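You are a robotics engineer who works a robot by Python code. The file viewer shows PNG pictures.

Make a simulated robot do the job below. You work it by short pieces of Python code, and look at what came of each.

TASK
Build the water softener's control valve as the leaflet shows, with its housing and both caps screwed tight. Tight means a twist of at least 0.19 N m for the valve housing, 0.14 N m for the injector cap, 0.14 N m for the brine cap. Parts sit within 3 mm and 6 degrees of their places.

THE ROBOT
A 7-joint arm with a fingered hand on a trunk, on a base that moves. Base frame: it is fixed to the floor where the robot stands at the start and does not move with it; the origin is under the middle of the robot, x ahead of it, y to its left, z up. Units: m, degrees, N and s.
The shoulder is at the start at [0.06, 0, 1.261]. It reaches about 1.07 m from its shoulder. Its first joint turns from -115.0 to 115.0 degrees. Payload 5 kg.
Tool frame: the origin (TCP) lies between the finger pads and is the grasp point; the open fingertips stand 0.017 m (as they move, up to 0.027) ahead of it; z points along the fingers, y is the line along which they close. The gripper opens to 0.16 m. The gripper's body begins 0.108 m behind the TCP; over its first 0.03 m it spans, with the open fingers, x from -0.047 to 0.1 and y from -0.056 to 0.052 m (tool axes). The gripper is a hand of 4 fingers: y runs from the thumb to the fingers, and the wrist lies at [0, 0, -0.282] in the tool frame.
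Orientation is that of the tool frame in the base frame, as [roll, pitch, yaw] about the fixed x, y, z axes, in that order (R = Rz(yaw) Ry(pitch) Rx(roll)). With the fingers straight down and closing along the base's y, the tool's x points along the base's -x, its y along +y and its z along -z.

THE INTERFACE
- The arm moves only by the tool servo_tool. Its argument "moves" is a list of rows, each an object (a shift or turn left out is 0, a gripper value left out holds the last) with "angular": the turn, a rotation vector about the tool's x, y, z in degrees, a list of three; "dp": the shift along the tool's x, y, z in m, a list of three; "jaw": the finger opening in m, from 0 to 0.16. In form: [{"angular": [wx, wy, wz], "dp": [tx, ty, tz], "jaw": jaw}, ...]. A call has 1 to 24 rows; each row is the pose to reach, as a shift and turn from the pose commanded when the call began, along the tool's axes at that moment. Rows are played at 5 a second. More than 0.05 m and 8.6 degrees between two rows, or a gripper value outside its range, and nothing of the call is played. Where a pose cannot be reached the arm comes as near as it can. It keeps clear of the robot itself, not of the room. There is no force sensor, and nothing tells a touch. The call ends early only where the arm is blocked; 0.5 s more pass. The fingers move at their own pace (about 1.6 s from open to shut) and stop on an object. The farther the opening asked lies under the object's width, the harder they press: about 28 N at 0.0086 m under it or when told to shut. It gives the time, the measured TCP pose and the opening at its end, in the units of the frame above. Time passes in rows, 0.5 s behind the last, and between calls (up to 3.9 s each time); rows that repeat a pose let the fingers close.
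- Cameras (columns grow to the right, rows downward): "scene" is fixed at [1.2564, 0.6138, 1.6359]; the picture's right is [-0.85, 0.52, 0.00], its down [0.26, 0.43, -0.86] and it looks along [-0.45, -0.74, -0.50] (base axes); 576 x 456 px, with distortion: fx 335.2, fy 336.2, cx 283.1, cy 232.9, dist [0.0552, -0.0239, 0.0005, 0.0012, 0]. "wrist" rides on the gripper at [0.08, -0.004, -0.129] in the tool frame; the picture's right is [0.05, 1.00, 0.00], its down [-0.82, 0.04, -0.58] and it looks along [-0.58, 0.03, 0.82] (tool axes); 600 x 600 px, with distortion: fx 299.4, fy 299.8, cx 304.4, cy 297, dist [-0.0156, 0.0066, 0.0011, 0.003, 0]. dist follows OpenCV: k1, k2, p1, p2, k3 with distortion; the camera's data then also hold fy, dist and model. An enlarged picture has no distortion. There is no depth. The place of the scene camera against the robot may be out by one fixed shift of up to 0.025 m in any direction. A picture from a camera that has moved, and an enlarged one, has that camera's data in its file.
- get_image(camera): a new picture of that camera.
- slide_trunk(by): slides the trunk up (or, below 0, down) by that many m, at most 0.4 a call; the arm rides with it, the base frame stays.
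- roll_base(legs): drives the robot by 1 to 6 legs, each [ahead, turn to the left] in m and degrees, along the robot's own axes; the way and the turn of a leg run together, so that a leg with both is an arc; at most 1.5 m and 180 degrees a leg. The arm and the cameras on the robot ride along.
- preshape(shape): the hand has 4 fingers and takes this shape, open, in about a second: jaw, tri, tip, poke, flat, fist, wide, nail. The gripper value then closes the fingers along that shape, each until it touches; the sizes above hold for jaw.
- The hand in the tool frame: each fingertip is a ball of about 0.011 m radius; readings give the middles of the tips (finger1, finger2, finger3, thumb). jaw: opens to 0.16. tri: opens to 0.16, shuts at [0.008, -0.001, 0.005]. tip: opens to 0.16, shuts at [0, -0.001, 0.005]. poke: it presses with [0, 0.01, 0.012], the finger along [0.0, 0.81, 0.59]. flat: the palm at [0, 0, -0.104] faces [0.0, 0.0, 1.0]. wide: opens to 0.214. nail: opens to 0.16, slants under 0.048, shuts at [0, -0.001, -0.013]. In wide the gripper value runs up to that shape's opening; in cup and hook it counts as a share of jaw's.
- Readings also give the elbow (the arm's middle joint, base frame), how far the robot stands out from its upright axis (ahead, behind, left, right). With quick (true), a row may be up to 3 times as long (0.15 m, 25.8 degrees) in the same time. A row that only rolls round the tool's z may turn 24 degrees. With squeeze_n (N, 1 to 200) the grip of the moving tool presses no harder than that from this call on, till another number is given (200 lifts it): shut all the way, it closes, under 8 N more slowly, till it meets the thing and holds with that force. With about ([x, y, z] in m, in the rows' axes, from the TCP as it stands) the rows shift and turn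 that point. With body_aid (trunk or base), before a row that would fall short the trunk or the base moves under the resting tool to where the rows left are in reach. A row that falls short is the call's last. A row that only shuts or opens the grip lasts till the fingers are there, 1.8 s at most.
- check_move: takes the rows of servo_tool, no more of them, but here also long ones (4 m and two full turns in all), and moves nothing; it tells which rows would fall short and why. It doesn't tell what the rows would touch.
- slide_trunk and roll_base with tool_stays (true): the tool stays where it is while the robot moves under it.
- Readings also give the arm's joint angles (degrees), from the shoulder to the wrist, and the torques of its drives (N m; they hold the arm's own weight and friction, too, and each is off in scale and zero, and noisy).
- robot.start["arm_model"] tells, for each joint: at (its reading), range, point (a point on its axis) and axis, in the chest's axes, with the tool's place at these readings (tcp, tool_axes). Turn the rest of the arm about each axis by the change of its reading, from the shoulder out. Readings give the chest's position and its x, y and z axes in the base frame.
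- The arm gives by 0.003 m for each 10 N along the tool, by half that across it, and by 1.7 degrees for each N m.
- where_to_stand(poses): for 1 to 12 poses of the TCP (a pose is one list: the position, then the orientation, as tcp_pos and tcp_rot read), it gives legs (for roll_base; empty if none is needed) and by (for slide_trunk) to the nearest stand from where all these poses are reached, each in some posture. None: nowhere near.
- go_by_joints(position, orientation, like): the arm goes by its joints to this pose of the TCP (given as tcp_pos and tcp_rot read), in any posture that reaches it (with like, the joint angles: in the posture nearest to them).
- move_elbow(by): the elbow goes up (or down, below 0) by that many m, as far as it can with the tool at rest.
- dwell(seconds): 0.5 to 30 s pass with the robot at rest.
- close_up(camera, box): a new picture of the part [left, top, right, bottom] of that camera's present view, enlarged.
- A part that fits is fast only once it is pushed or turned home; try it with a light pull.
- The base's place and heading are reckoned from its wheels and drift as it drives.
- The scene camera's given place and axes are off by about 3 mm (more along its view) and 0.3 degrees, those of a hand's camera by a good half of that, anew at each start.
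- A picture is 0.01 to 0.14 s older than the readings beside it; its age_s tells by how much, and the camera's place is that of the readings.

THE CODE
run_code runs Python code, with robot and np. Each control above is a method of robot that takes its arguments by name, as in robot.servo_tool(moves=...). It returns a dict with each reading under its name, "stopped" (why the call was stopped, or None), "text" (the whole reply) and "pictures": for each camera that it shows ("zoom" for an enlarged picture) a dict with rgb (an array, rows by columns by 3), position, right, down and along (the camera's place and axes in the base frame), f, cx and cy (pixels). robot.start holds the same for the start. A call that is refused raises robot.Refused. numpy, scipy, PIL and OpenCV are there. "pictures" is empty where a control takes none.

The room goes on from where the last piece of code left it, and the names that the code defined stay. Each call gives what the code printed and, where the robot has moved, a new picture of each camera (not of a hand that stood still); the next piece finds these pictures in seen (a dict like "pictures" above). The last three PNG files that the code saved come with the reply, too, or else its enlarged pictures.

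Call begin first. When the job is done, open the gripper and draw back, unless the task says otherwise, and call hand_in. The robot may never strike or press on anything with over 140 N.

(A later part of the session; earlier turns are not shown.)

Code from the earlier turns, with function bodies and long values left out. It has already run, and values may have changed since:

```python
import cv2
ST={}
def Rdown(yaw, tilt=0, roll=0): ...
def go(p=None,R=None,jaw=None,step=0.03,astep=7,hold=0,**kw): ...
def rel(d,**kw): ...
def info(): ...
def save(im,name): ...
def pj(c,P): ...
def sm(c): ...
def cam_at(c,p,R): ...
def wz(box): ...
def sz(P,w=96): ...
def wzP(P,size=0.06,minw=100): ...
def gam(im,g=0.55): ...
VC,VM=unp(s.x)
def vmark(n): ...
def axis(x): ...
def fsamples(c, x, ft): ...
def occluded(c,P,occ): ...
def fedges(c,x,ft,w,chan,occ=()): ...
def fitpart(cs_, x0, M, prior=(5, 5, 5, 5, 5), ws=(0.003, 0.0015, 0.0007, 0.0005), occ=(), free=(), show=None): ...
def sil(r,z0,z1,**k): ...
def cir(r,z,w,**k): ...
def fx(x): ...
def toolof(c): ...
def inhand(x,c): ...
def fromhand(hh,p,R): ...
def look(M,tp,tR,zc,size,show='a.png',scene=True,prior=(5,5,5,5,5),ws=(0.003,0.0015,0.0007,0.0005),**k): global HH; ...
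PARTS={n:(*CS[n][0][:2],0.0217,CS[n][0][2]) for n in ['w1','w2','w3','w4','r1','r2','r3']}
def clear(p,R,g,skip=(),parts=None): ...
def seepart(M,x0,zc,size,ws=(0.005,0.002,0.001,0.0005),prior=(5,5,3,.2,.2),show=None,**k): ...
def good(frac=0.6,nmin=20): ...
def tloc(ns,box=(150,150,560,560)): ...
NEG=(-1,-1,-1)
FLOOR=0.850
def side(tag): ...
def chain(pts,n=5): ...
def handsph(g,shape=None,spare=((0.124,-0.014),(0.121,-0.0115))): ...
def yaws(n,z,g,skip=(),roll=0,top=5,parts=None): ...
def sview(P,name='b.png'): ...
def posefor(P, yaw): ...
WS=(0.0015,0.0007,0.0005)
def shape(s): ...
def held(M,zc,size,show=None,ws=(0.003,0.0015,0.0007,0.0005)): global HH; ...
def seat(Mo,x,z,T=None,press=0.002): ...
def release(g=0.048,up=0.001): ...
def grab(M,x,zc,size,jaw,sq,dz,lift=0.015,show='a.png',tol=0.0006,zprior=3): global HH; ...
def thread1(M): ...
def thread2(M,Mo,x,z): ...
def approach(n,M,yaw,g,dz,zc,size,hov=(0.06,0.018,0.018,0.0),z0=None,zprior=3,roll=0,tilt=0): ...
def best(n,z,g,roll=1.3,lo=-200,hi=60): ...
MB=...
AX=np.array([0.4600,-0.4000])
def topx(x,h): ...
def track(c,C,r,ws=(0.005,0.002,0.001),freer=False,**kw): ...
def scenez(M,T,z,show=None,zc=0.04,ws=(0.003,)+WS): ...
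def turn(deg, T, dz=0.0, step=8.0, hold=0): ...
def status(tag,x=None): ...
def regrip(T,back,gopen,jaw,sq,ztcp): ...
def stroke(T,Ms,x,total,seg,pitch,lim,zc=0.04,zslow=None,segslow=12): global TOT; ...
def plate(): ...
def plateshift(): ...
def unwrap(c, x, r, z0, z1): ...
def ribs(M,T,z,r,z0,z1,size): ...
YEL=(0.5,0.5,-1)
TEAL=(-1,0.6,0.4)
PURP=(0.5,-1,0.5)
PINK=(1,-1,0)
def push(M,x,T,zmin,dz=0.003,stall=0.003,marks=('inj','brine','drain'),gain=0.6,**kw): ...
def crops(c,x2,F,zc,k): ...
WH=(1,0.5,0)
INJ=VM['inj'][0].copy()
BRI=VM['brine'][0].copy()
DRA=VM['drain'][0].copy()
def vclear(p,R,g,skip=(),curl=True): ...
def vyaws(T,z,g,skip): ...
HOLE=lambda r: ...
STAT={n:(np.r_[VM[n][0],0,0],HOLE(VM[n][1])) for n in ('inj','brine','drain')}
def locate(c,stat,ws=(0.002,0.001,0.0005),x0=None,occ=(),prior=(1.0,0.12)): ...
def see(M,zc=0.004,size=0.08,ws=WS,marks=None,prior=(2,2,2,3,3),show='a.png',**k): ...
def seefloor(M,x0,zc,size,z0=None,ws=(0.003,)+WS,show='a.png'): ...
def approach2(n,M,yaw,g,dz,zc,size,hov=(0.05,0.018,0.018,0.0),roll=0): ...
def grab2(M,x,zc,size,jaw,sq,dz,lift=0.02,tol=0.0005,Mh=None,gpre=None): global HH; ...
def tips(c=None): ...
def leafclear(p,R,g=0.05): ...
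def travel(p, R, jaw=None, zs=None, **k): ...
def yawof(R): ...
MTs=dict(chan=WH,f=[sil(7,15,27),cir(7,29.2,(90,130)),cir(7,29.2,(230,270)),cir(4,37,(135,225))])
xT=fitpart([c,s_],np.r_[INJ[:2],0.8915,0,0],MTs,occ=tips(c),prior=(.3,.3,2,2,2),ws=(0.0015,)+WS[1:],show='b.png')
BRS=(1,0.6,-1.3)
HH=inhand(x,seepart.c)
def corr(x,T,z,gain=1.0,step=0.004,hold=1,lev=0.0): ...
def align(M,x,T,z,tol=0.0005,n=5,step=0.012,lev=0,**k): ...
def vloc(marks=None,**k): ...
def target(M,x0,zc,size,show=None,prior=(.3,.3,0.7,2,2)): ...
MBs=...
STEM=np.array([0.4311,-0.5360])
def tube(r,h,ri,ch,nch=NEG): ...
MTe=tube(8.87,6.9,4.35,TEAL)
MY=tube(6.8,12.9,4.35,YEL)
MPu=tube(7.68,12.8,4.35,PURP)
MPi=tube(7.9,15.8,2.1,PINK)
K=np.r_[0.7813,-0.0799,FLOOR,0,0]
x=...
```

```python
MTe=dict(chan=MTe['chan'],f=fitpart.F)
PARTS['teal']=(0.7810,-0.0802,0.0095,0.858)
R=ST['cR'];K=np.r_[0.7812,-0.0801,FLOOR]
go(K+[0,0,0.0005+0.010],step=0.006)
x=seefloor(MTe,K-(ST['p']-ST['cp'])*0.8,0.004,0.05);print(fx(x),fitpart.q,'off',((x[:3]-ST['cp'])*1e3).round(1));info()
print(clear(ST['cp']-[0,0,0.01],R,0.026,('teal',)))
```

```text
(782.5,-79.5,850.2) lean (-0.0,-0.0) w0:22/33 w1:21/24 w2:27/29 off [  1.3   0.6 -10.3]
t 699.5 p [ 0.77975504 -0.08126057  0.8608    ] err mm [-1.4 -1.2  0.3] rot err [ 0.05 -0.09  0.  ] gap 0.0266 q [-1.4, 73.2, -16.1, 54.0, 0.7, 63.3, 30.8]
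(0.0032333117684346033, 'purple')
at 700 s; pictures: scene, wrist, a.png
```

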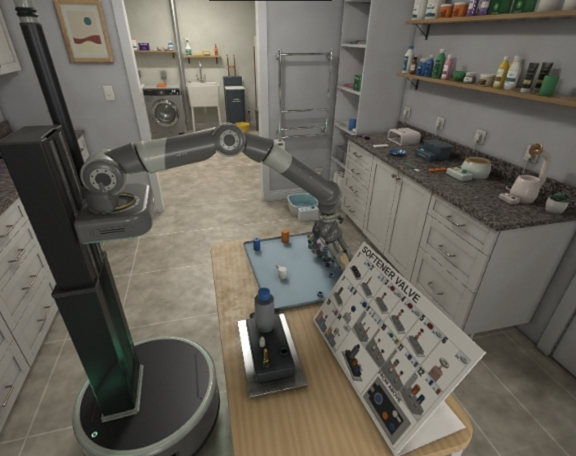

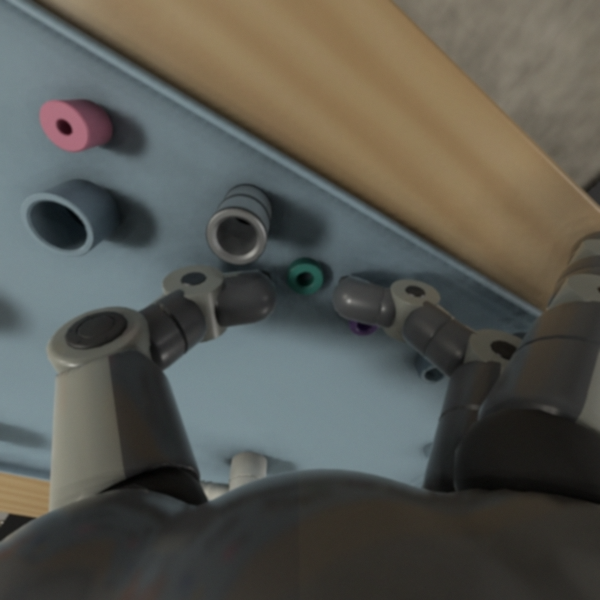

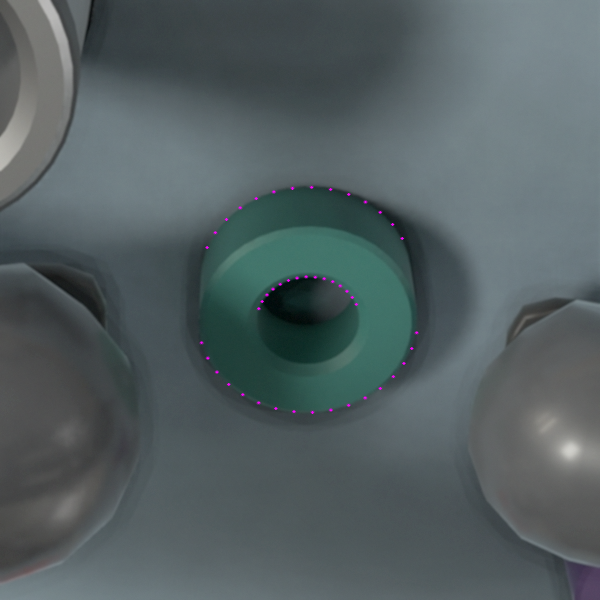

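```python
T=K+(x[:3]-K)*0.5+[0,0,0.0005];T[2]=FLOOR+0.0007
go(T,step=0.005)
x=seefloor(MTe,K-(ST['p']-ST['cp'])*0.8,0.004,0.06);print(fx(x),fitpart.q,'off',((x[:3]-ST['cp'])*1e3).round(1));status('down')
```

```text
(781.8,-80.5,849.0) lean (-0.0,-0.0) w0:23/33 w1:26/27 w2:21/29 off [-0.  -0.7 -1.7]
down  tq -31.64 -9.85 j7 -0.28 q7 31.0 err [-0.  -0.9  1.9] yaw err 0.0 gap 0.0265 tipx 0.0 -0.0002
at 700 s; pictures: scene, wrist, a.png
```

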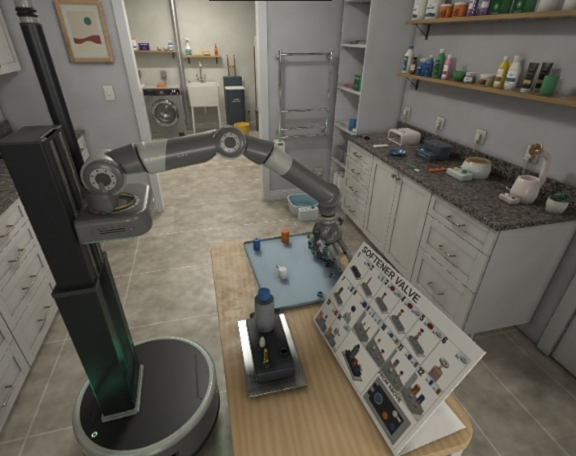

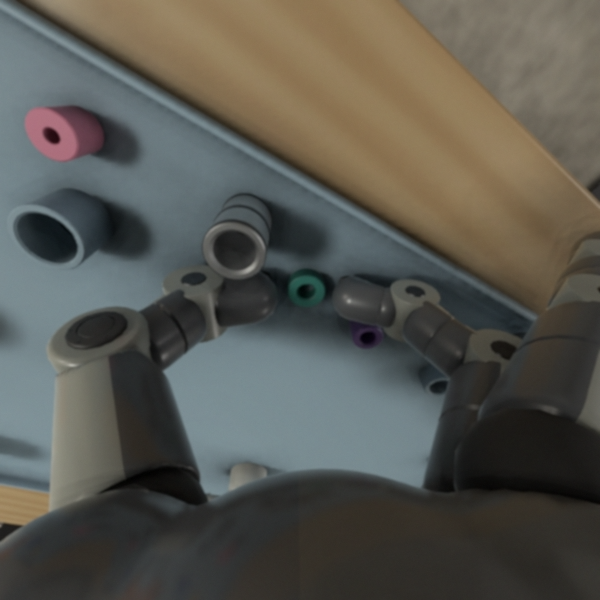

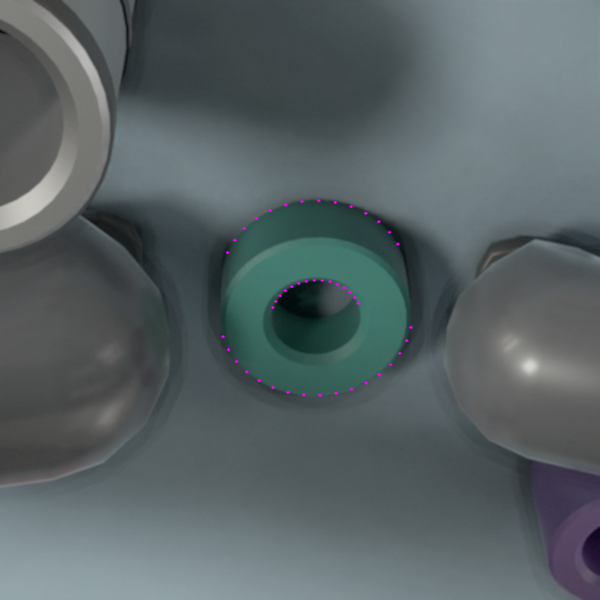

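```python
x=grab2(MTe,x,0.004,0.05,0.007,8,0.0012,lift=0.02);status('up')
```

```text
centre off [-0.5 -0.5 -0.4] [-31.05, -9.29]
centre off [ 0.2  0.4 -0.8] [-29.42, -8.68]
gap 0.0128 [[0.0303, 0.1114, -0.0049], [-0.0002, 0.0152, -0.0123], [-0.0298, 0.116, -0.0082], [0.0001, -0.0203, -0.0153]]
closed (781.6,-78.6,848.5) lean (0.0,0.0) w0:14/15 w1:26/26 w2:29/29
lifted (781.1,-79.6,868.5) lean (-0.6,-1.0) w1:13/13 w2:2/15 hand [ 0.5 -1.4  1.6] gap 0.0092
up  tq -32.25 -10.41 j7 -0.23 q7 30.5 err [ 0.1 -0.7  0.1] yaw err 0.1 gap 0.0092 tipx -0.0004 -0.0011
at 704 s; pictures: scene, wrist, a.png
```

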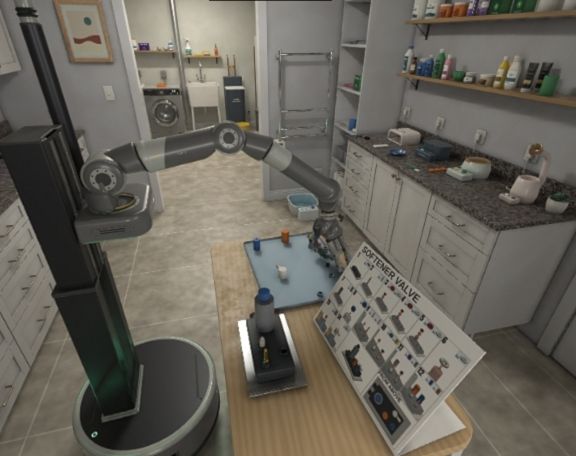

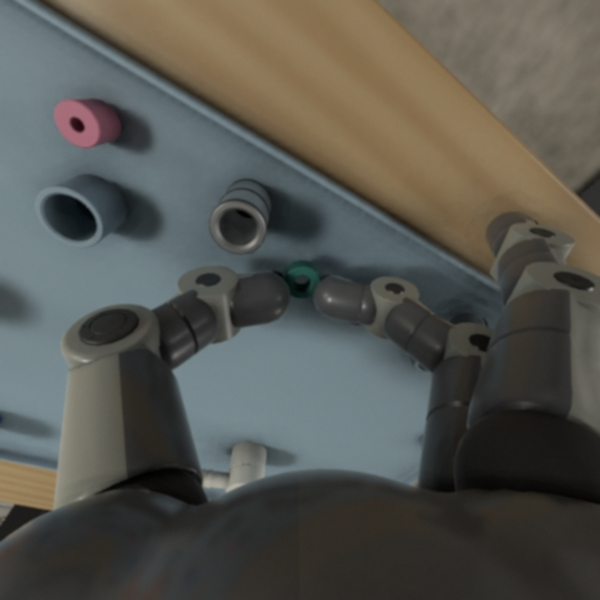

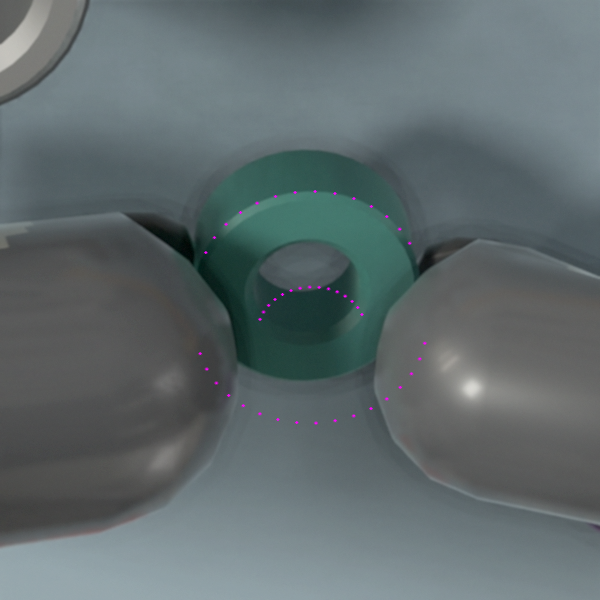

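```python
x0=fromhand(HH,ST['cp'],ST['cR']);x0[2]-=0.006;x0[3:]=0
x=seepart(MTe,x0,0.004,0.05,ws=(0.002,)+WS,prior=(2,2,3,3,3),show='a.png');HH=inhand(x,seepart.c)
print(fx(x),fitpart.q,(HH[:3]*1e3).round(1))
rel((0,0,0.03),step=0.008,hold=3)
x=held(MTe,0.004,0.05,show='b.png',ws=(0.002,)+WS)
print(ST['r']['fingertips'])
```

```text
(781.9,-78.6,864.0) lean (2.9,0.5) w0:11/12 w1:23/27 w2:17/26 [ 1.7 -2.   6.2]
held (781.5,-78.8,893.0) lean (3.9,-0.7) w0:2/4 w1:26/26 w2:13/25 hand [ 1.2 -2.   7.1] gap 0.0092 spare [0.0294, 0.0951, 0.0034]
[[0.0294, 0.0951, 0.0034], [-0.0004, 0.0141, -0.011], [-0.0294, 0.0957, 0.0033], [-0.0011, -0.0201, -0.0141]]
at 706 s; pictures: scene, wrist, a.png, b.png
```

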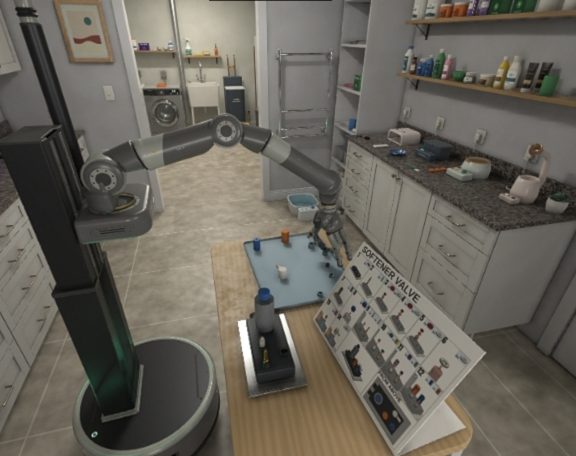

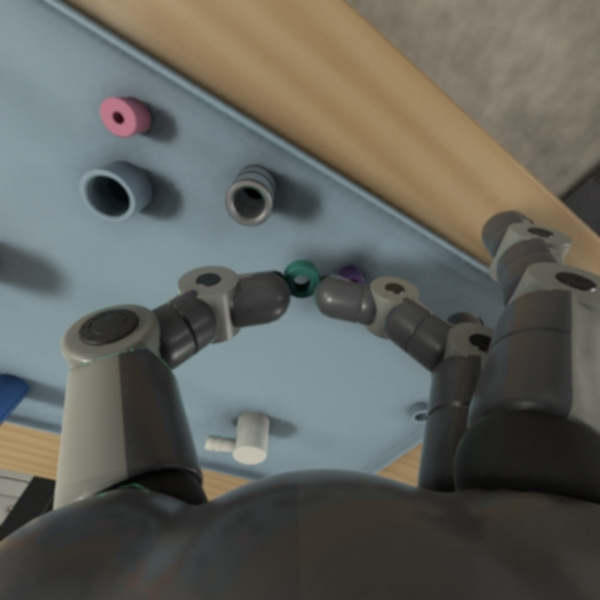

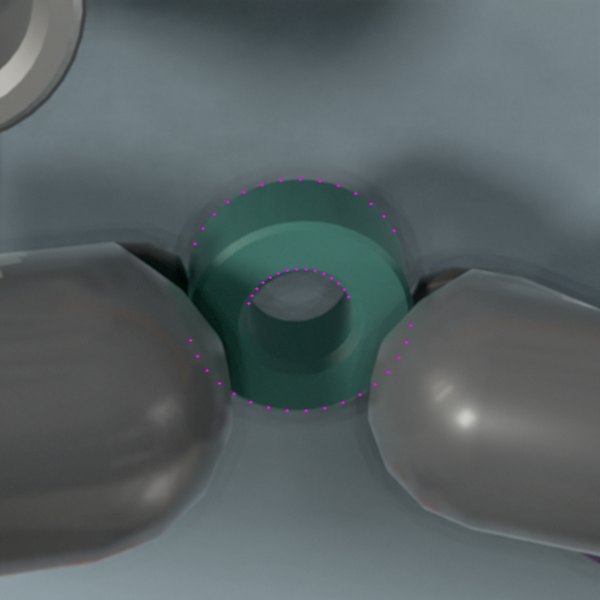

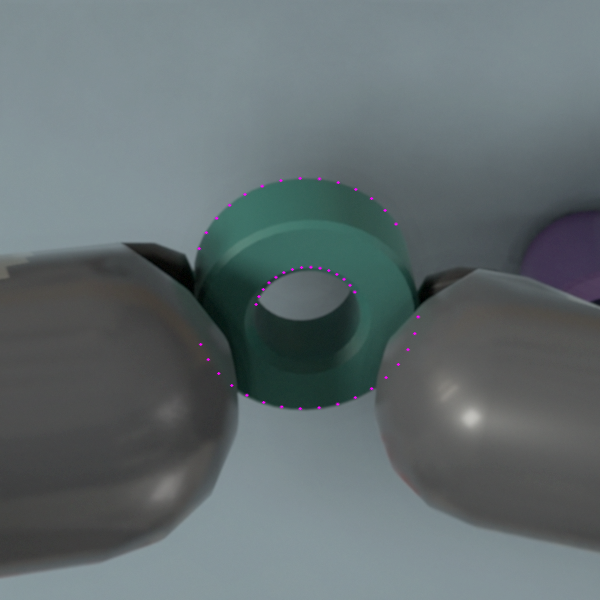

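```python
R=Rdown(-140,0,1.3)
print(STEM)
for z in (0.975,0.945,0.92): print(vclear(np.r_[STEM[:2],z],R,0.01,('stem','brine')))
P=np.r_[STEM[:2],0.968]-R.apply(HH[:3])
travel(P,R)
x=see(MTe,zc=0.004,size=0.06,marks=('drain','injrim','drainrim','foot','brinerim'),ws=(0.002,)+WS[1:])
xs=target(MBs,np.r_[STEM[:2],0.8925,0,0],0.04,0.07,show='b.png')
```

```text
[ 0.4311 -0.536 ]
(0.05535026220585686, 'throat')
(0.031271557115361046, 'throat')
(0.018466442994307296, 'throat')
part (430.2,-536.5,968.7) lean (5.8,0.8) w0:11/12 w1:26/27 w2:16/26 s0:0/1 | hand [ 1.6 -1.9  6.8]
    arm [-1.3 -0.7  0.3] read [-1.1  1.2 -0.4] {'drain': [69, 72], 'injrim': [12, 29], 'drainrim': [30, 33], 'foot': [16, 17], 'brinerim': [11, 20]} tq [-28.55, -9.46] gap 0.0093
target (431.5,-536.1,892.2) lean (-0.1,0.1) w1:14/25 w2:0/9 w3:6/9 s0:60/60 s1:21/33 s2:8/9 s3:8/9
at 712 s; pictures: scene, wrist, a.png, b.png
```

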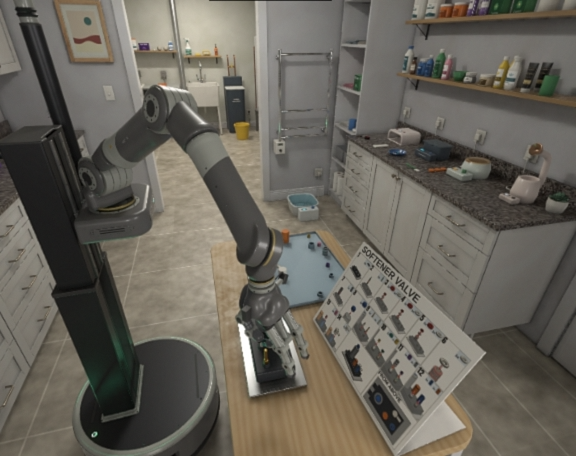

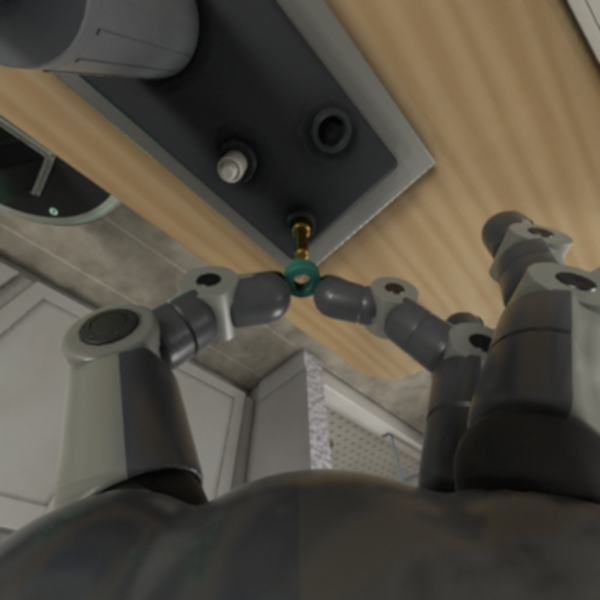

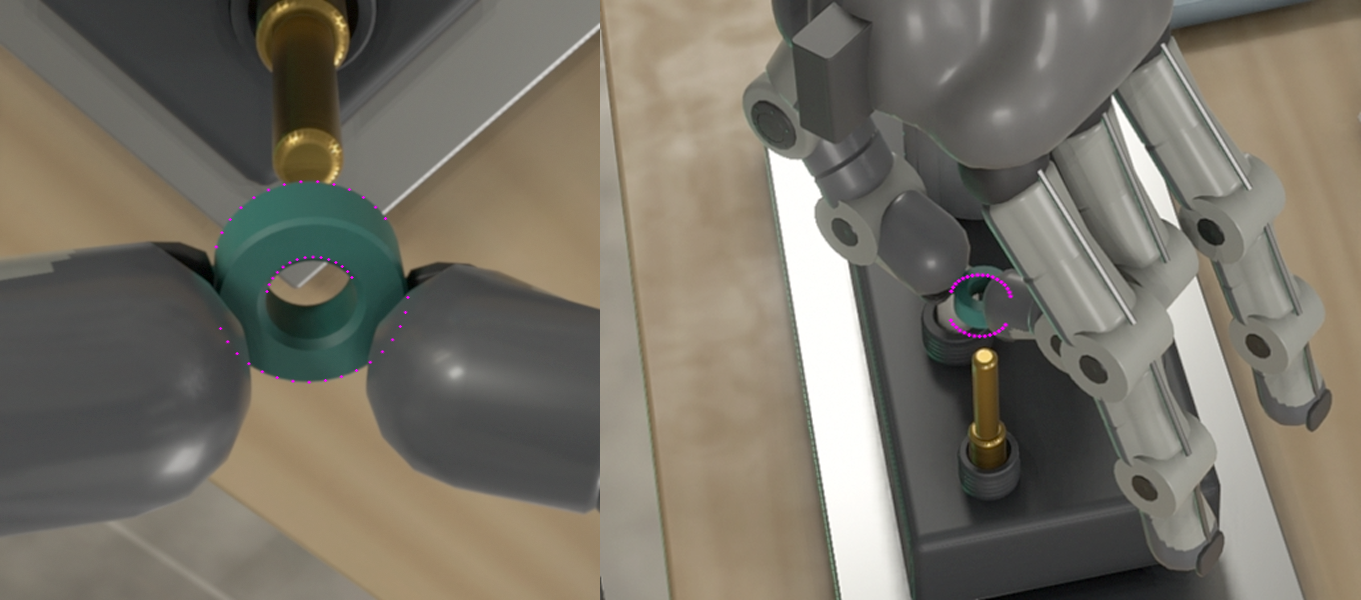

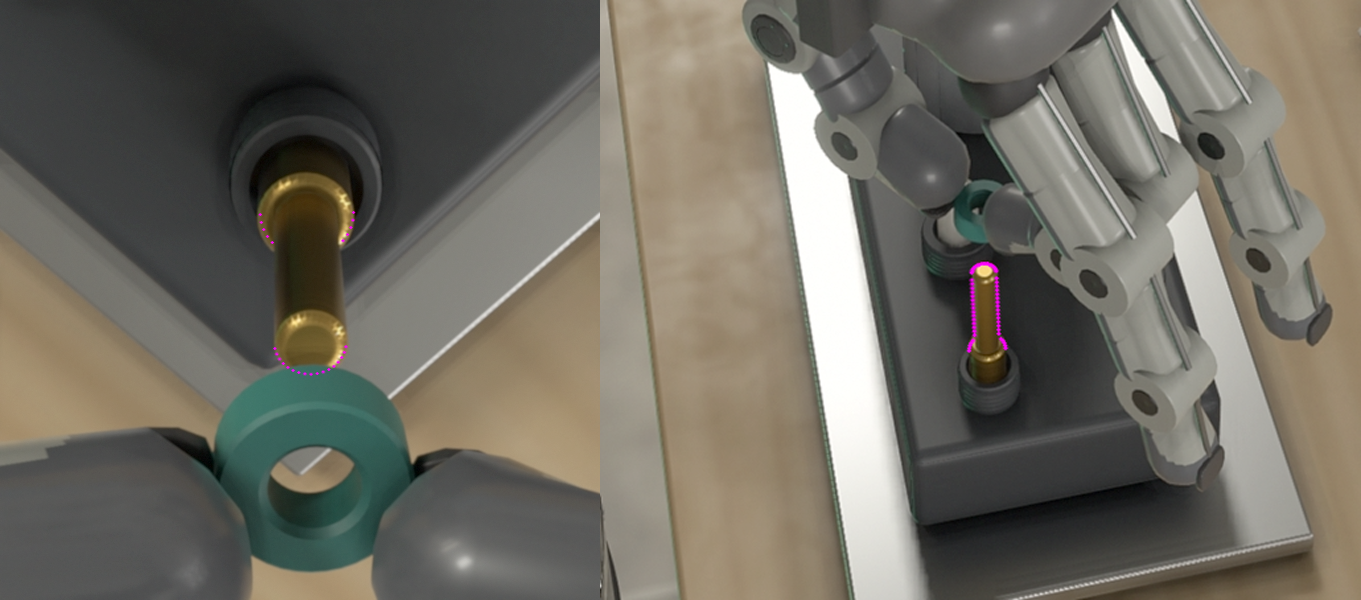

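```python
cw,cs=look.cs
MTe2=dict(chan=MTe['chan'],f=[cir(9.4,7,(150,210),cam='wrist'),cir(9.4,0.3,(-75,75),cam='wrist'),cir(4.45,7,(-70,70),chan=(-1,-1,-1),cam='wrist'),cir(9.4,7,(150,260),cam='scene'),cir(9.4,0.3,(-75,0),cam='scene'),cir(4.45,0.5,(125,235),chan=(-1,-1,-1),cam='wrist')])
x0=x.copy();x0[2]+=0.002;x0[3:]=0
for w in [((150,260),(-75,0)),((100,210),(0,75))]:
    MTe2['f'][3]['w'],MTe2['f'][4]['w']=w
    xx=fitpart([cw,cs],x0,MTe2,prior=(3,3,3,4,4),ws=(0.002,0.001,0.0007,0.0005),show='a.png' if w[0][0]==150 else 'b.png',free=[((0,1,3,4),'r'),((0,2,3),'z')])
    print(fx(xx),fitpart.q,fitpart.y[5:],(inhand(xx,cw)[:3]*1e3).round(1))
u=pj(cs,xx[:3]).astype(int);save(cv2.resize(gam(cs['rgb'][u[1]-50:u[1]+50,u[0]-50:u[0]+50],0.7),None,fx=7,fy=7,interpolation=cv2.INTER_CUBIC),'c.png')
```

```text
(431.5,-535.4,971.5) lean (4.5,0.7) w0:12/13 w1:30/31 w2:18/26 w5:3/8 s3:13/23 s4:9/16 [-0.00220256 -0.4778358 ] [ 3.3 -1.9  3.9]
(431.6,-535.3,971.9) lean (4.5,0.8) w0:12/13 w1:30/31 w2:18/25 w5:3/7 s3:14/14 s4:0/3 [-0.01162583 -0.54966487] [ 3.5 -1.9  3.6]
at 712 s; pictures: a.png, b.png, c.png
```

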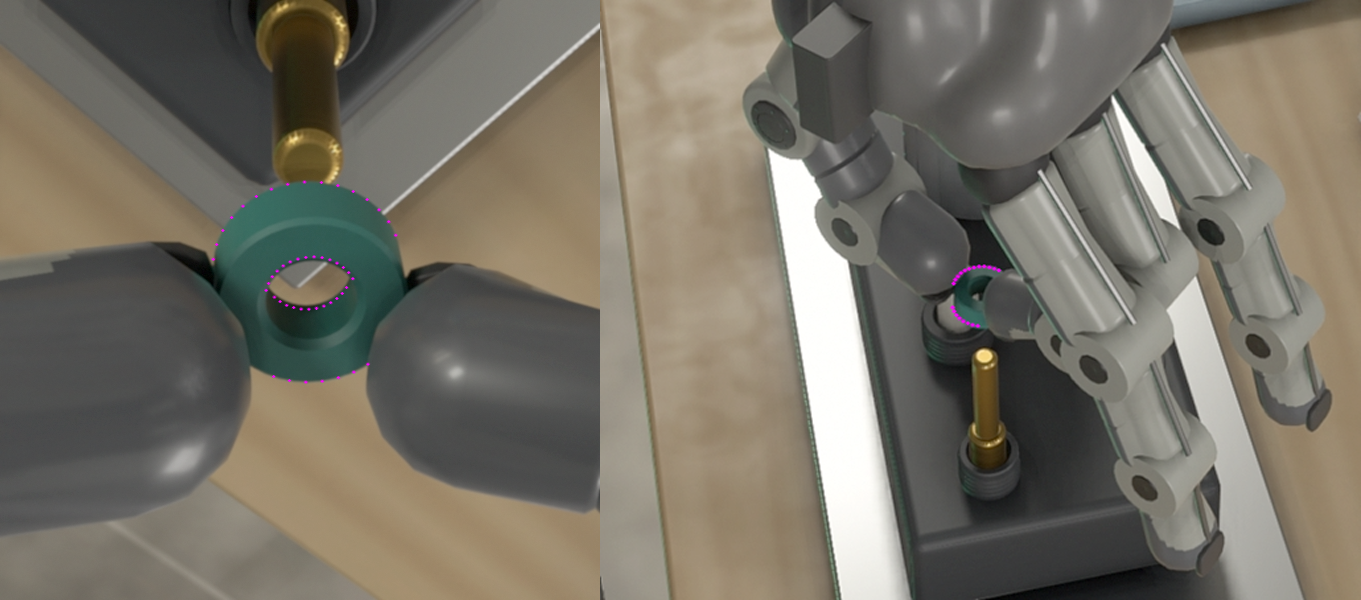

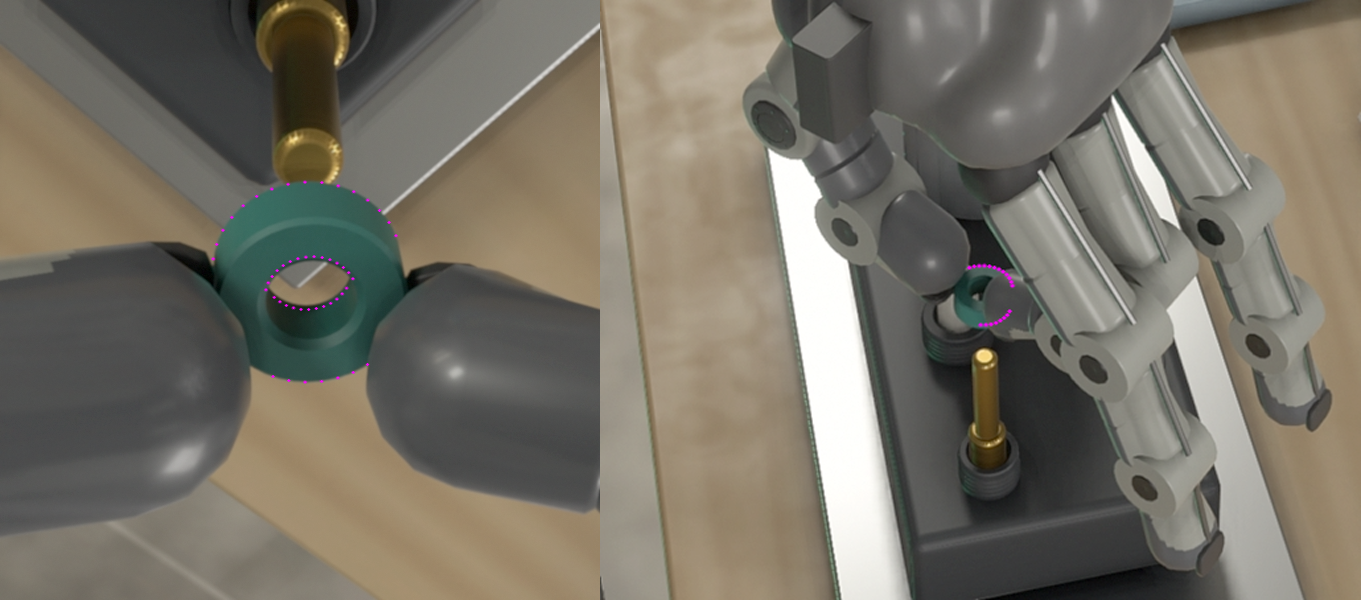

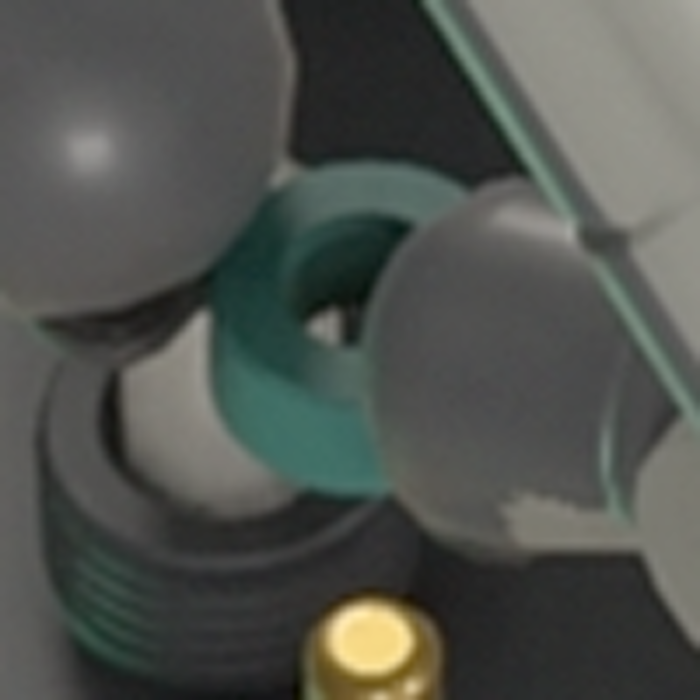

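```python
MTe2['f'][3]['w'],MTe2['f'][4]['w']=(150,260),(-75,0)
MTe2['f']=MTe2['f'][:5]
for i in (0,2,3): MTe2['f'][i]['z']=0.0066
xx=fitpart([cw,cs],xx,MTe2,prior=(3,3,3,3,3),ws=WS);HH=inhand(xx,cw);print(fx(xx),fitpart.q)
_tips=tips
def noocc(f,*a,**k):
    global tips
    tips=lambda c=None:[]
    try: return f(*a,**k)
    finally: tips=_tips
STEM=np.array([0.4314,-0.5361])
MK=('drain','injrim','drainrim','foot')
corr(xx,STEM,0.953,step=0.008,hold=0)
x=noocc(see,MTe2,zc=0.0,size=0.06,marks=MK,prior=(1,1,1,1,1))
xs=target(MBs,np.r_[STEM[:2],0.8925,0,0],0.045,0.06,show='b.png')
```

```text
(431.4,-535.4,971.4) lean (4.9,0.1) w0:12/13 w1:29/31 w2:18/26 s3:11/23 s4:11/16
part (431.7,-537.2,950.5) lean (5.1,-0.9) w0:12/12 w1:24/31 w2:9/26 s3:14/23 s4:16/16 | hand [ 3.3 -2.   4. ]
    arm [-1.  -1.8 -2.2] read [-0.8 -1.3 -0.6] {'drain': [70, 72], 'injrim': [9, 29], 'drainrim': [29, 33], 'foot': [14, 15]} tq [-28.83, -9.42] gap 0.0093
target (431.0,-536.1,893.7) lean (0.6,0.7) w1:13/16 w2:9/9 w3:1/9 s0:38/42 s2:9/9 s3:6/9
at 713 s; pictures: scene, wrist, a.png, b.png
```

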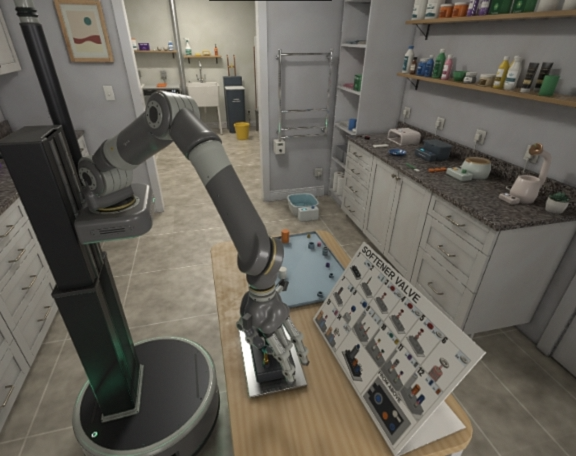

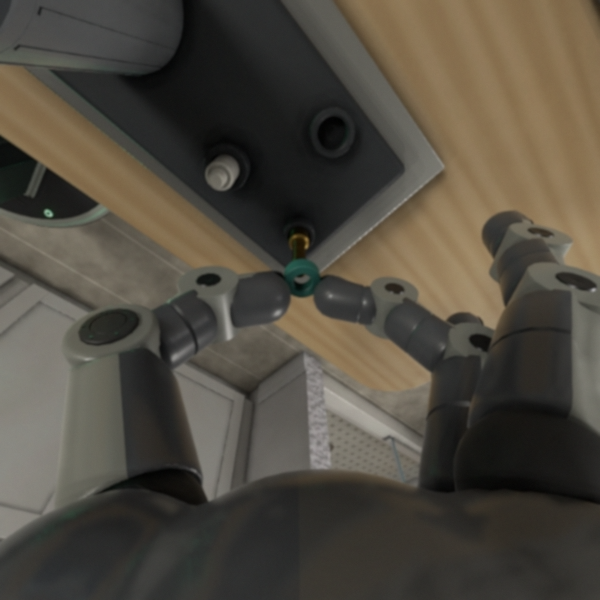

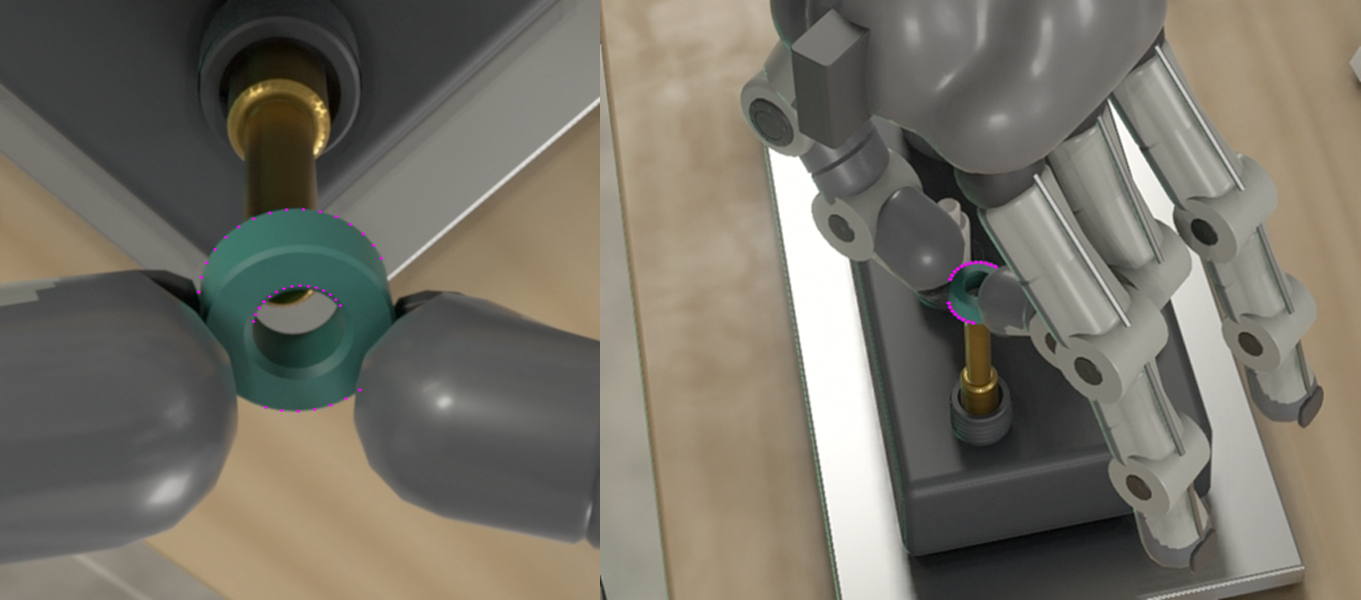

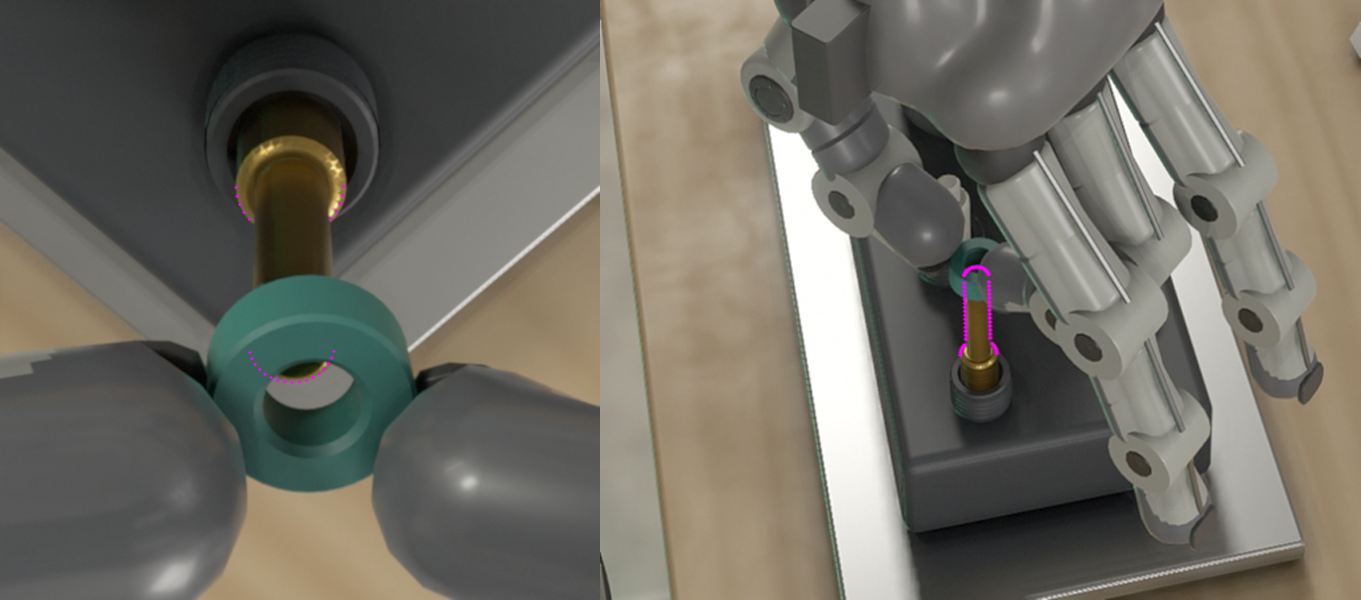

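```python
corr(x,STEM,0.9505,gain=0.9,lev=0.6,hold=0)
x=noocc(see,MTe2,zc=0.0,size=0.06,marks=MK,prior=(1,1,1,1,1))
for i in range(3):
    if np.linalg.norm(x[:2]-STEM)<0.0006: break
    corr(x,STEM,0.950,gain=0.8,hold=0);x=noocc(see,MTe2,zc=0.0,size=0.06,marks=MK,prior=(1,1,1,1,1))
```

```text
part (431.0,-535.7,951.2) lean (2.1,-0.4) w0:12/12 w1:27/31 w2:9/26 s3:18/22 s4:13/16 | hand [ 3.2 -2.   4.1]
    arm [-1.4 -1.4 -1.4] read [ 0.3 -0.7 -0.6] {'drain': [72, 72], 'injrim': [13, 28], 'drainrim': [31, 33], 'foot': [16, 17]} tq [-28.18, -9.64] gap 0.0093
at 714 s; pictures: scene, wrist, a.png
```

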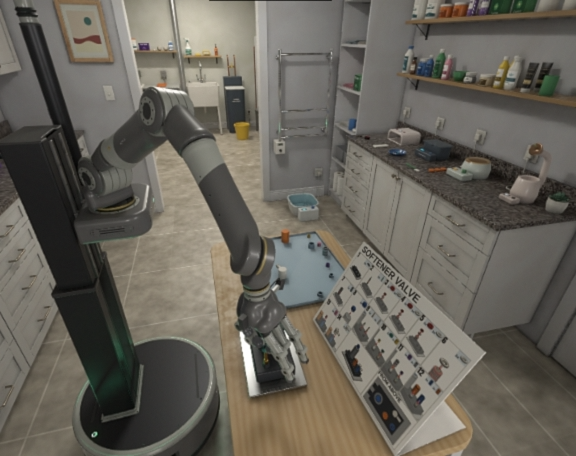

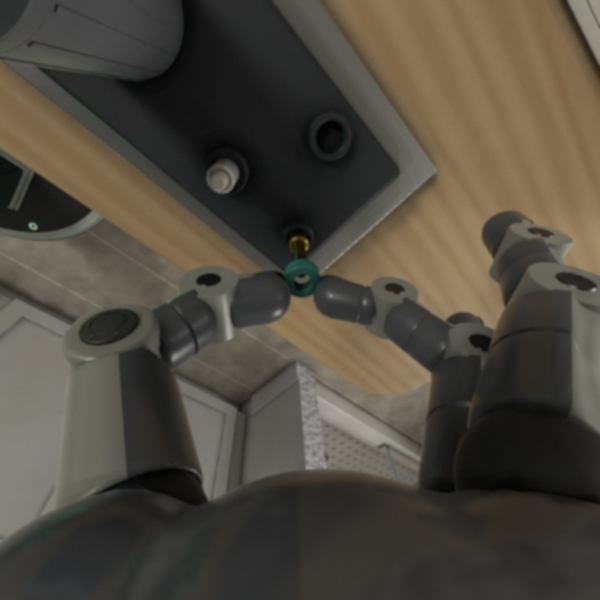

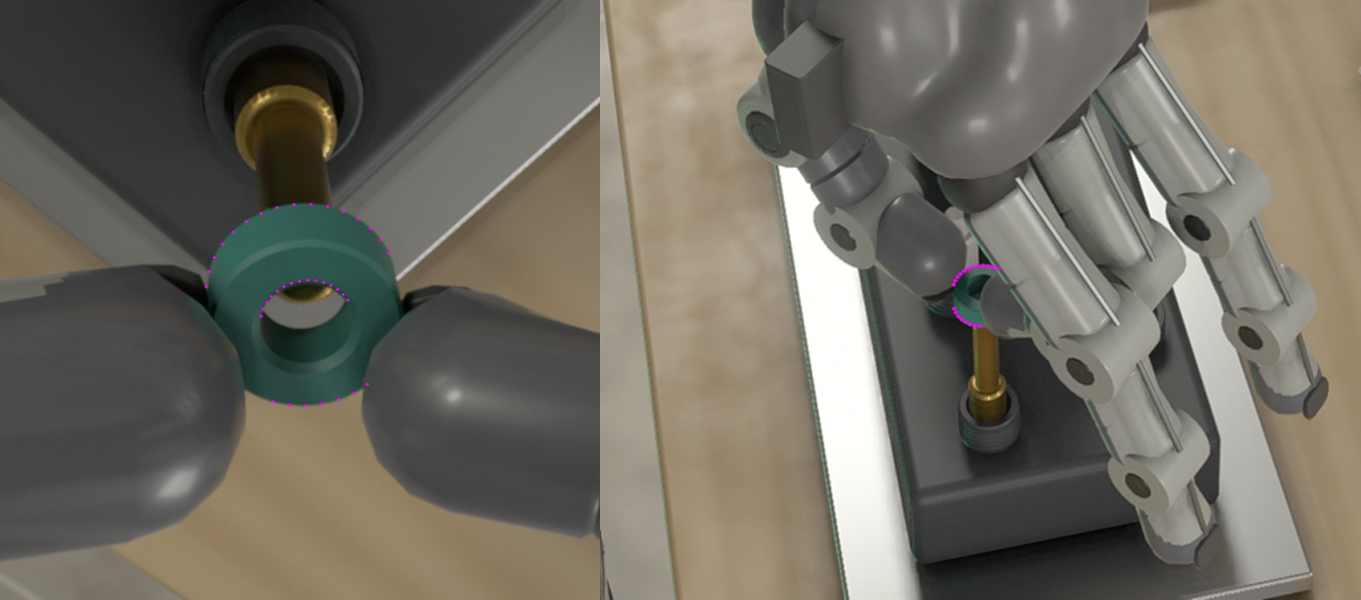

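```python
x=noocc(push,MTe2,x,STEM,0.943,dz=0.003,stall=0.003,marks=MK,gain=0.5,zc=0.0,size=0.06,prior=(1,1,1,2,2)) if False else x
def push2(M,x,T,zmin,dz=0.003,stall=0.003,marks=MK,gain=0.5,maxlean=7,**kw):
    z_=x[2]
    while z_>zmin:
        rel(np.r_[(T[:2]-x[:2])*gain,-dz]);z_-=dz;x=see(M,marks=marks,**kw)
        if x[2]-z_>stall or np.hypot(*x[3:5])>maxlean: break
    print('asked z',round(z_*1e3,1));return x
x=noocc(push2,MTe2,x,STEM,0.943,zc=0.0,size=0.06,prior=(1,1,1,2,2))
```

```text
part (431.5,-535.5,947.6) lean (2.5,-1.7) w0:12/13 w1:15/31 w2:15/29 s3:13/22 s4:15/16 | hand [ 3.1 -2.   4.3]
    arm [-1.  -0.9 -1.8] read [-0.8 -0.9 -1.6] {'drain': [72, 72], 'injrim': [13, 28], 'drainrim': [27, 33], 'foot': [16, 17]} tq [-28.95, -9.77] gap 0.0093
part (431.6,-536.0,944.7) lean (1.5,-0.9) w0:12/12 w1:16/31 w2:17/29 s3:14/22 s4:14/16 | hand [ 3.2 -2.   4.1]
    arm [-1.  -1.2 -1.9] read [ 0.7  0.5 -1.6] {'drain': [72, 72], 'injrim': [11, 30], 'drainrim': [28, 33], 'foot': [16, 17]} tq [-28.79, -9.58] gap 0.0093
part (431.7,-536.1,941.9) lean (1.8,-1.0) w0:12/12 w1:16/31 w2:21/29 s3:15/21 s4:15/16 | hand [ 3.2 -2.   4.1]
    arm [-0.8 -1.2 -1.7] read [-0.7  1.  -0.3] {'drain': [72, 72], 'injrim': [10, 32], 'drainrim': [32, 33], 'foot': [16, 16]} tq [-28.66, -9.55] gap 0.0093
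asked z 942.2
at 716 s; pictures: scene, wrist, a.png
```

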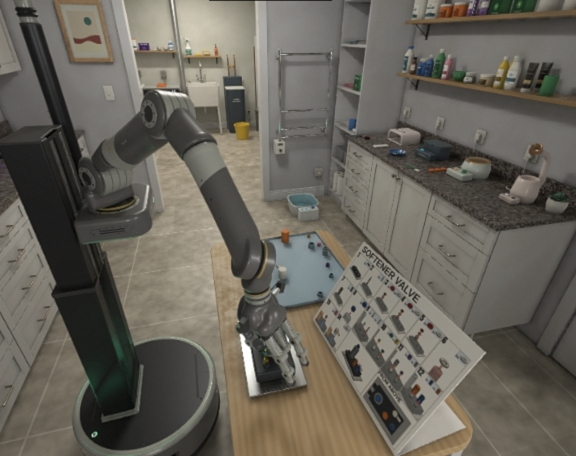

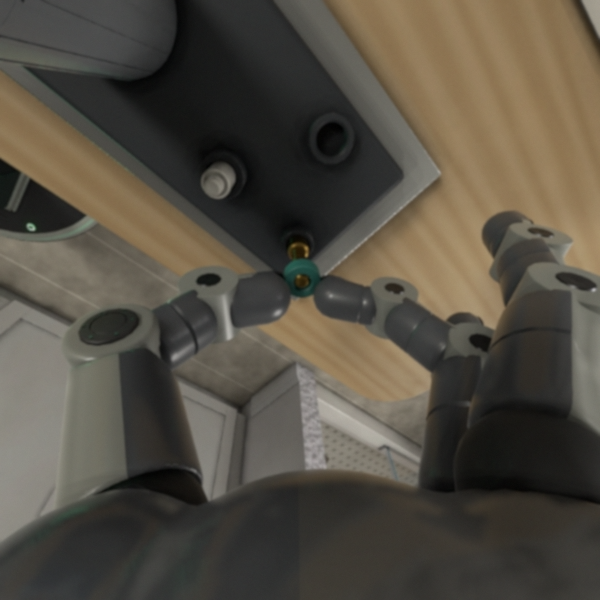

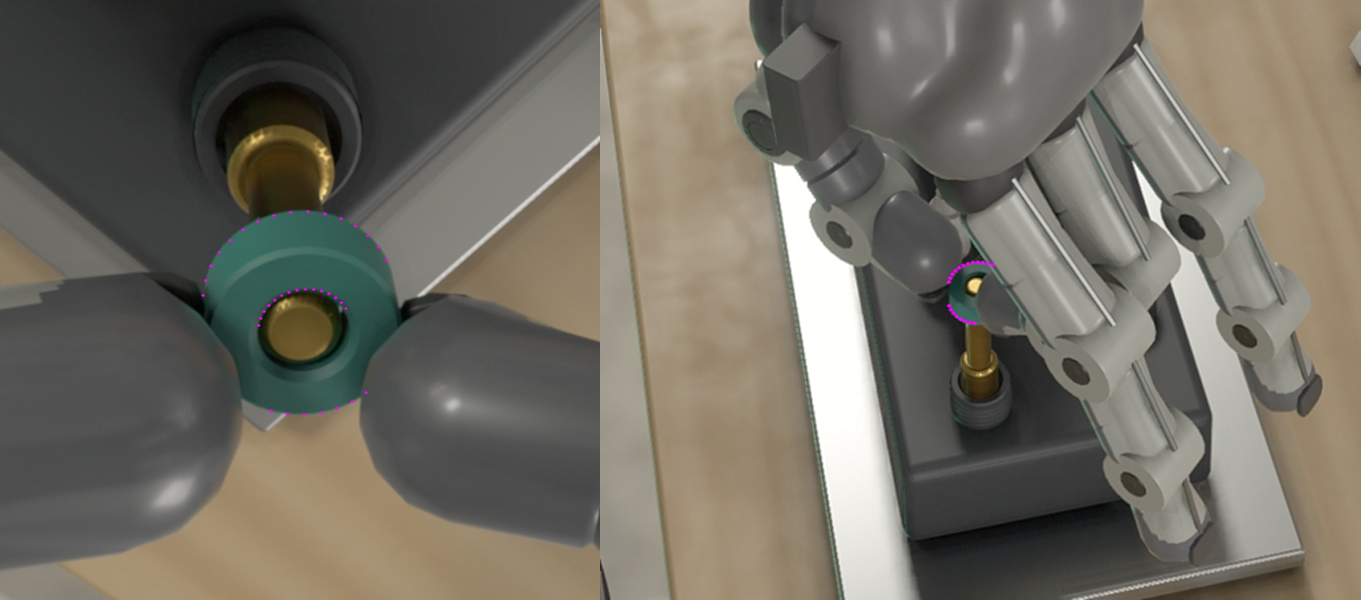

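```python
print(vclear(ST['cp']-[0,0,0.03],ST['cR'],0.02,('stem','brine')))
MTe2['f'][2]['chan']=MTe2['chan'];MTe3=dict(chan=MTe2['chan'],f=[MTe2['f'][i] for i in (0,1,3,4)])
x=noocc(push2,MTe3,x,STEM,0.920,dz=0.004,zc=0.0,size=0.06,prior=(1,1,1,1,1))
```

```text
(0.020014065423655074, 'throat')
part (431.7,-535.9,939.4) lean (3.4,-1.1) w0:12/13 w1:28/31 s2:15/21 s3:15/16 | hand [ 3.2 -2.   4.2]
    arm [-0.6 -1.  -0.2] read [-1.   0.2 -0.3] {'drain': [72, 72], 'injrim': [9, 28], 'drainrim': [32, 33], 'foot': [15, 16]} tq [-29.06, -9.23] gap 0.0093
part (432.0,-535.3,935.6) lean (3.5,-1.0) w0:0/11 w1:28/31 s2:9/15 s3:15/16 | hand [ 2.9 -2.   4.7]
    arm [-0.  -0.2  0.6] read [-0.4  0.6  1.6] {'drain': [72, 72], 'injrim': [10, 29], 'drainrim': [27, 33], 'foot': [16, 16]} tq [-29.08, -9.65] gap 0.0093
part (431.9,-536.0,930.0) lean (3.0,-0.5) w0:0/3 w1:27/31 s2:8/19 s3:16/16 | hand [ 3.  -2.   4.6]
    arm [ 0.1 -0.5 -1. ] read [ 0.9 -0.   1.8] {'drain': [72, 72], 'injrim': [9, 29], 'drainrim': [28, 33], 'foot': [15, 15]} tq [-29.08, -9.57] gap 0.0093
part (432.1,-536.6,926.7) lean (2.2,-0.7) w0:0/1 w1:27/31 s2:8/19 s3:16/16 | hand [ 3.1 -2.   4.6]
    arm [ 0.5 -1.1 -0.4] read [ 0.8 -0.7  1.8] {'drain': [72, 72], 'injrim': [8, 28], 'drainrim': [30, 33], 'foot': [15, 15]} tq [-28.94, -9.48] gap 0.0093
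part (431.2,-536.6,922.4) lean (1.6,-1.0) w0:2/4 w1:28/31 s2:7/16 s3:16/16 | hand [ 3.2 -2.   4.5]
    arm [-0.1 -1.4 -0.8] read [ 1.2 -0.3  0.5] {'drain': [72, 72], 'injrim': [8, 27], 'drainrim': [31, 33], 'foot': [14, 14]} tq [-28.66, -9.56] gap 0.0093
part (431.3,-536.7,918.9) lean (1.0,-0.7) w0:0/1 w1:30/31 s2:8/14 s3:15/16 | hand [ 3.4 -2.   4.2]
    arm [-0.2 -1.9 -0.6] read [ 0.2 -1.5 -0.4] {'drain': [72, 72], 'injrim': [9, 29], 'drainrim': [30, 33], 'foot': [14, 14]} tq [-29.41, -9.02] gap 0.0093
asked z 917.9
at 719 s; pictures: scene, wrist, a.png
```

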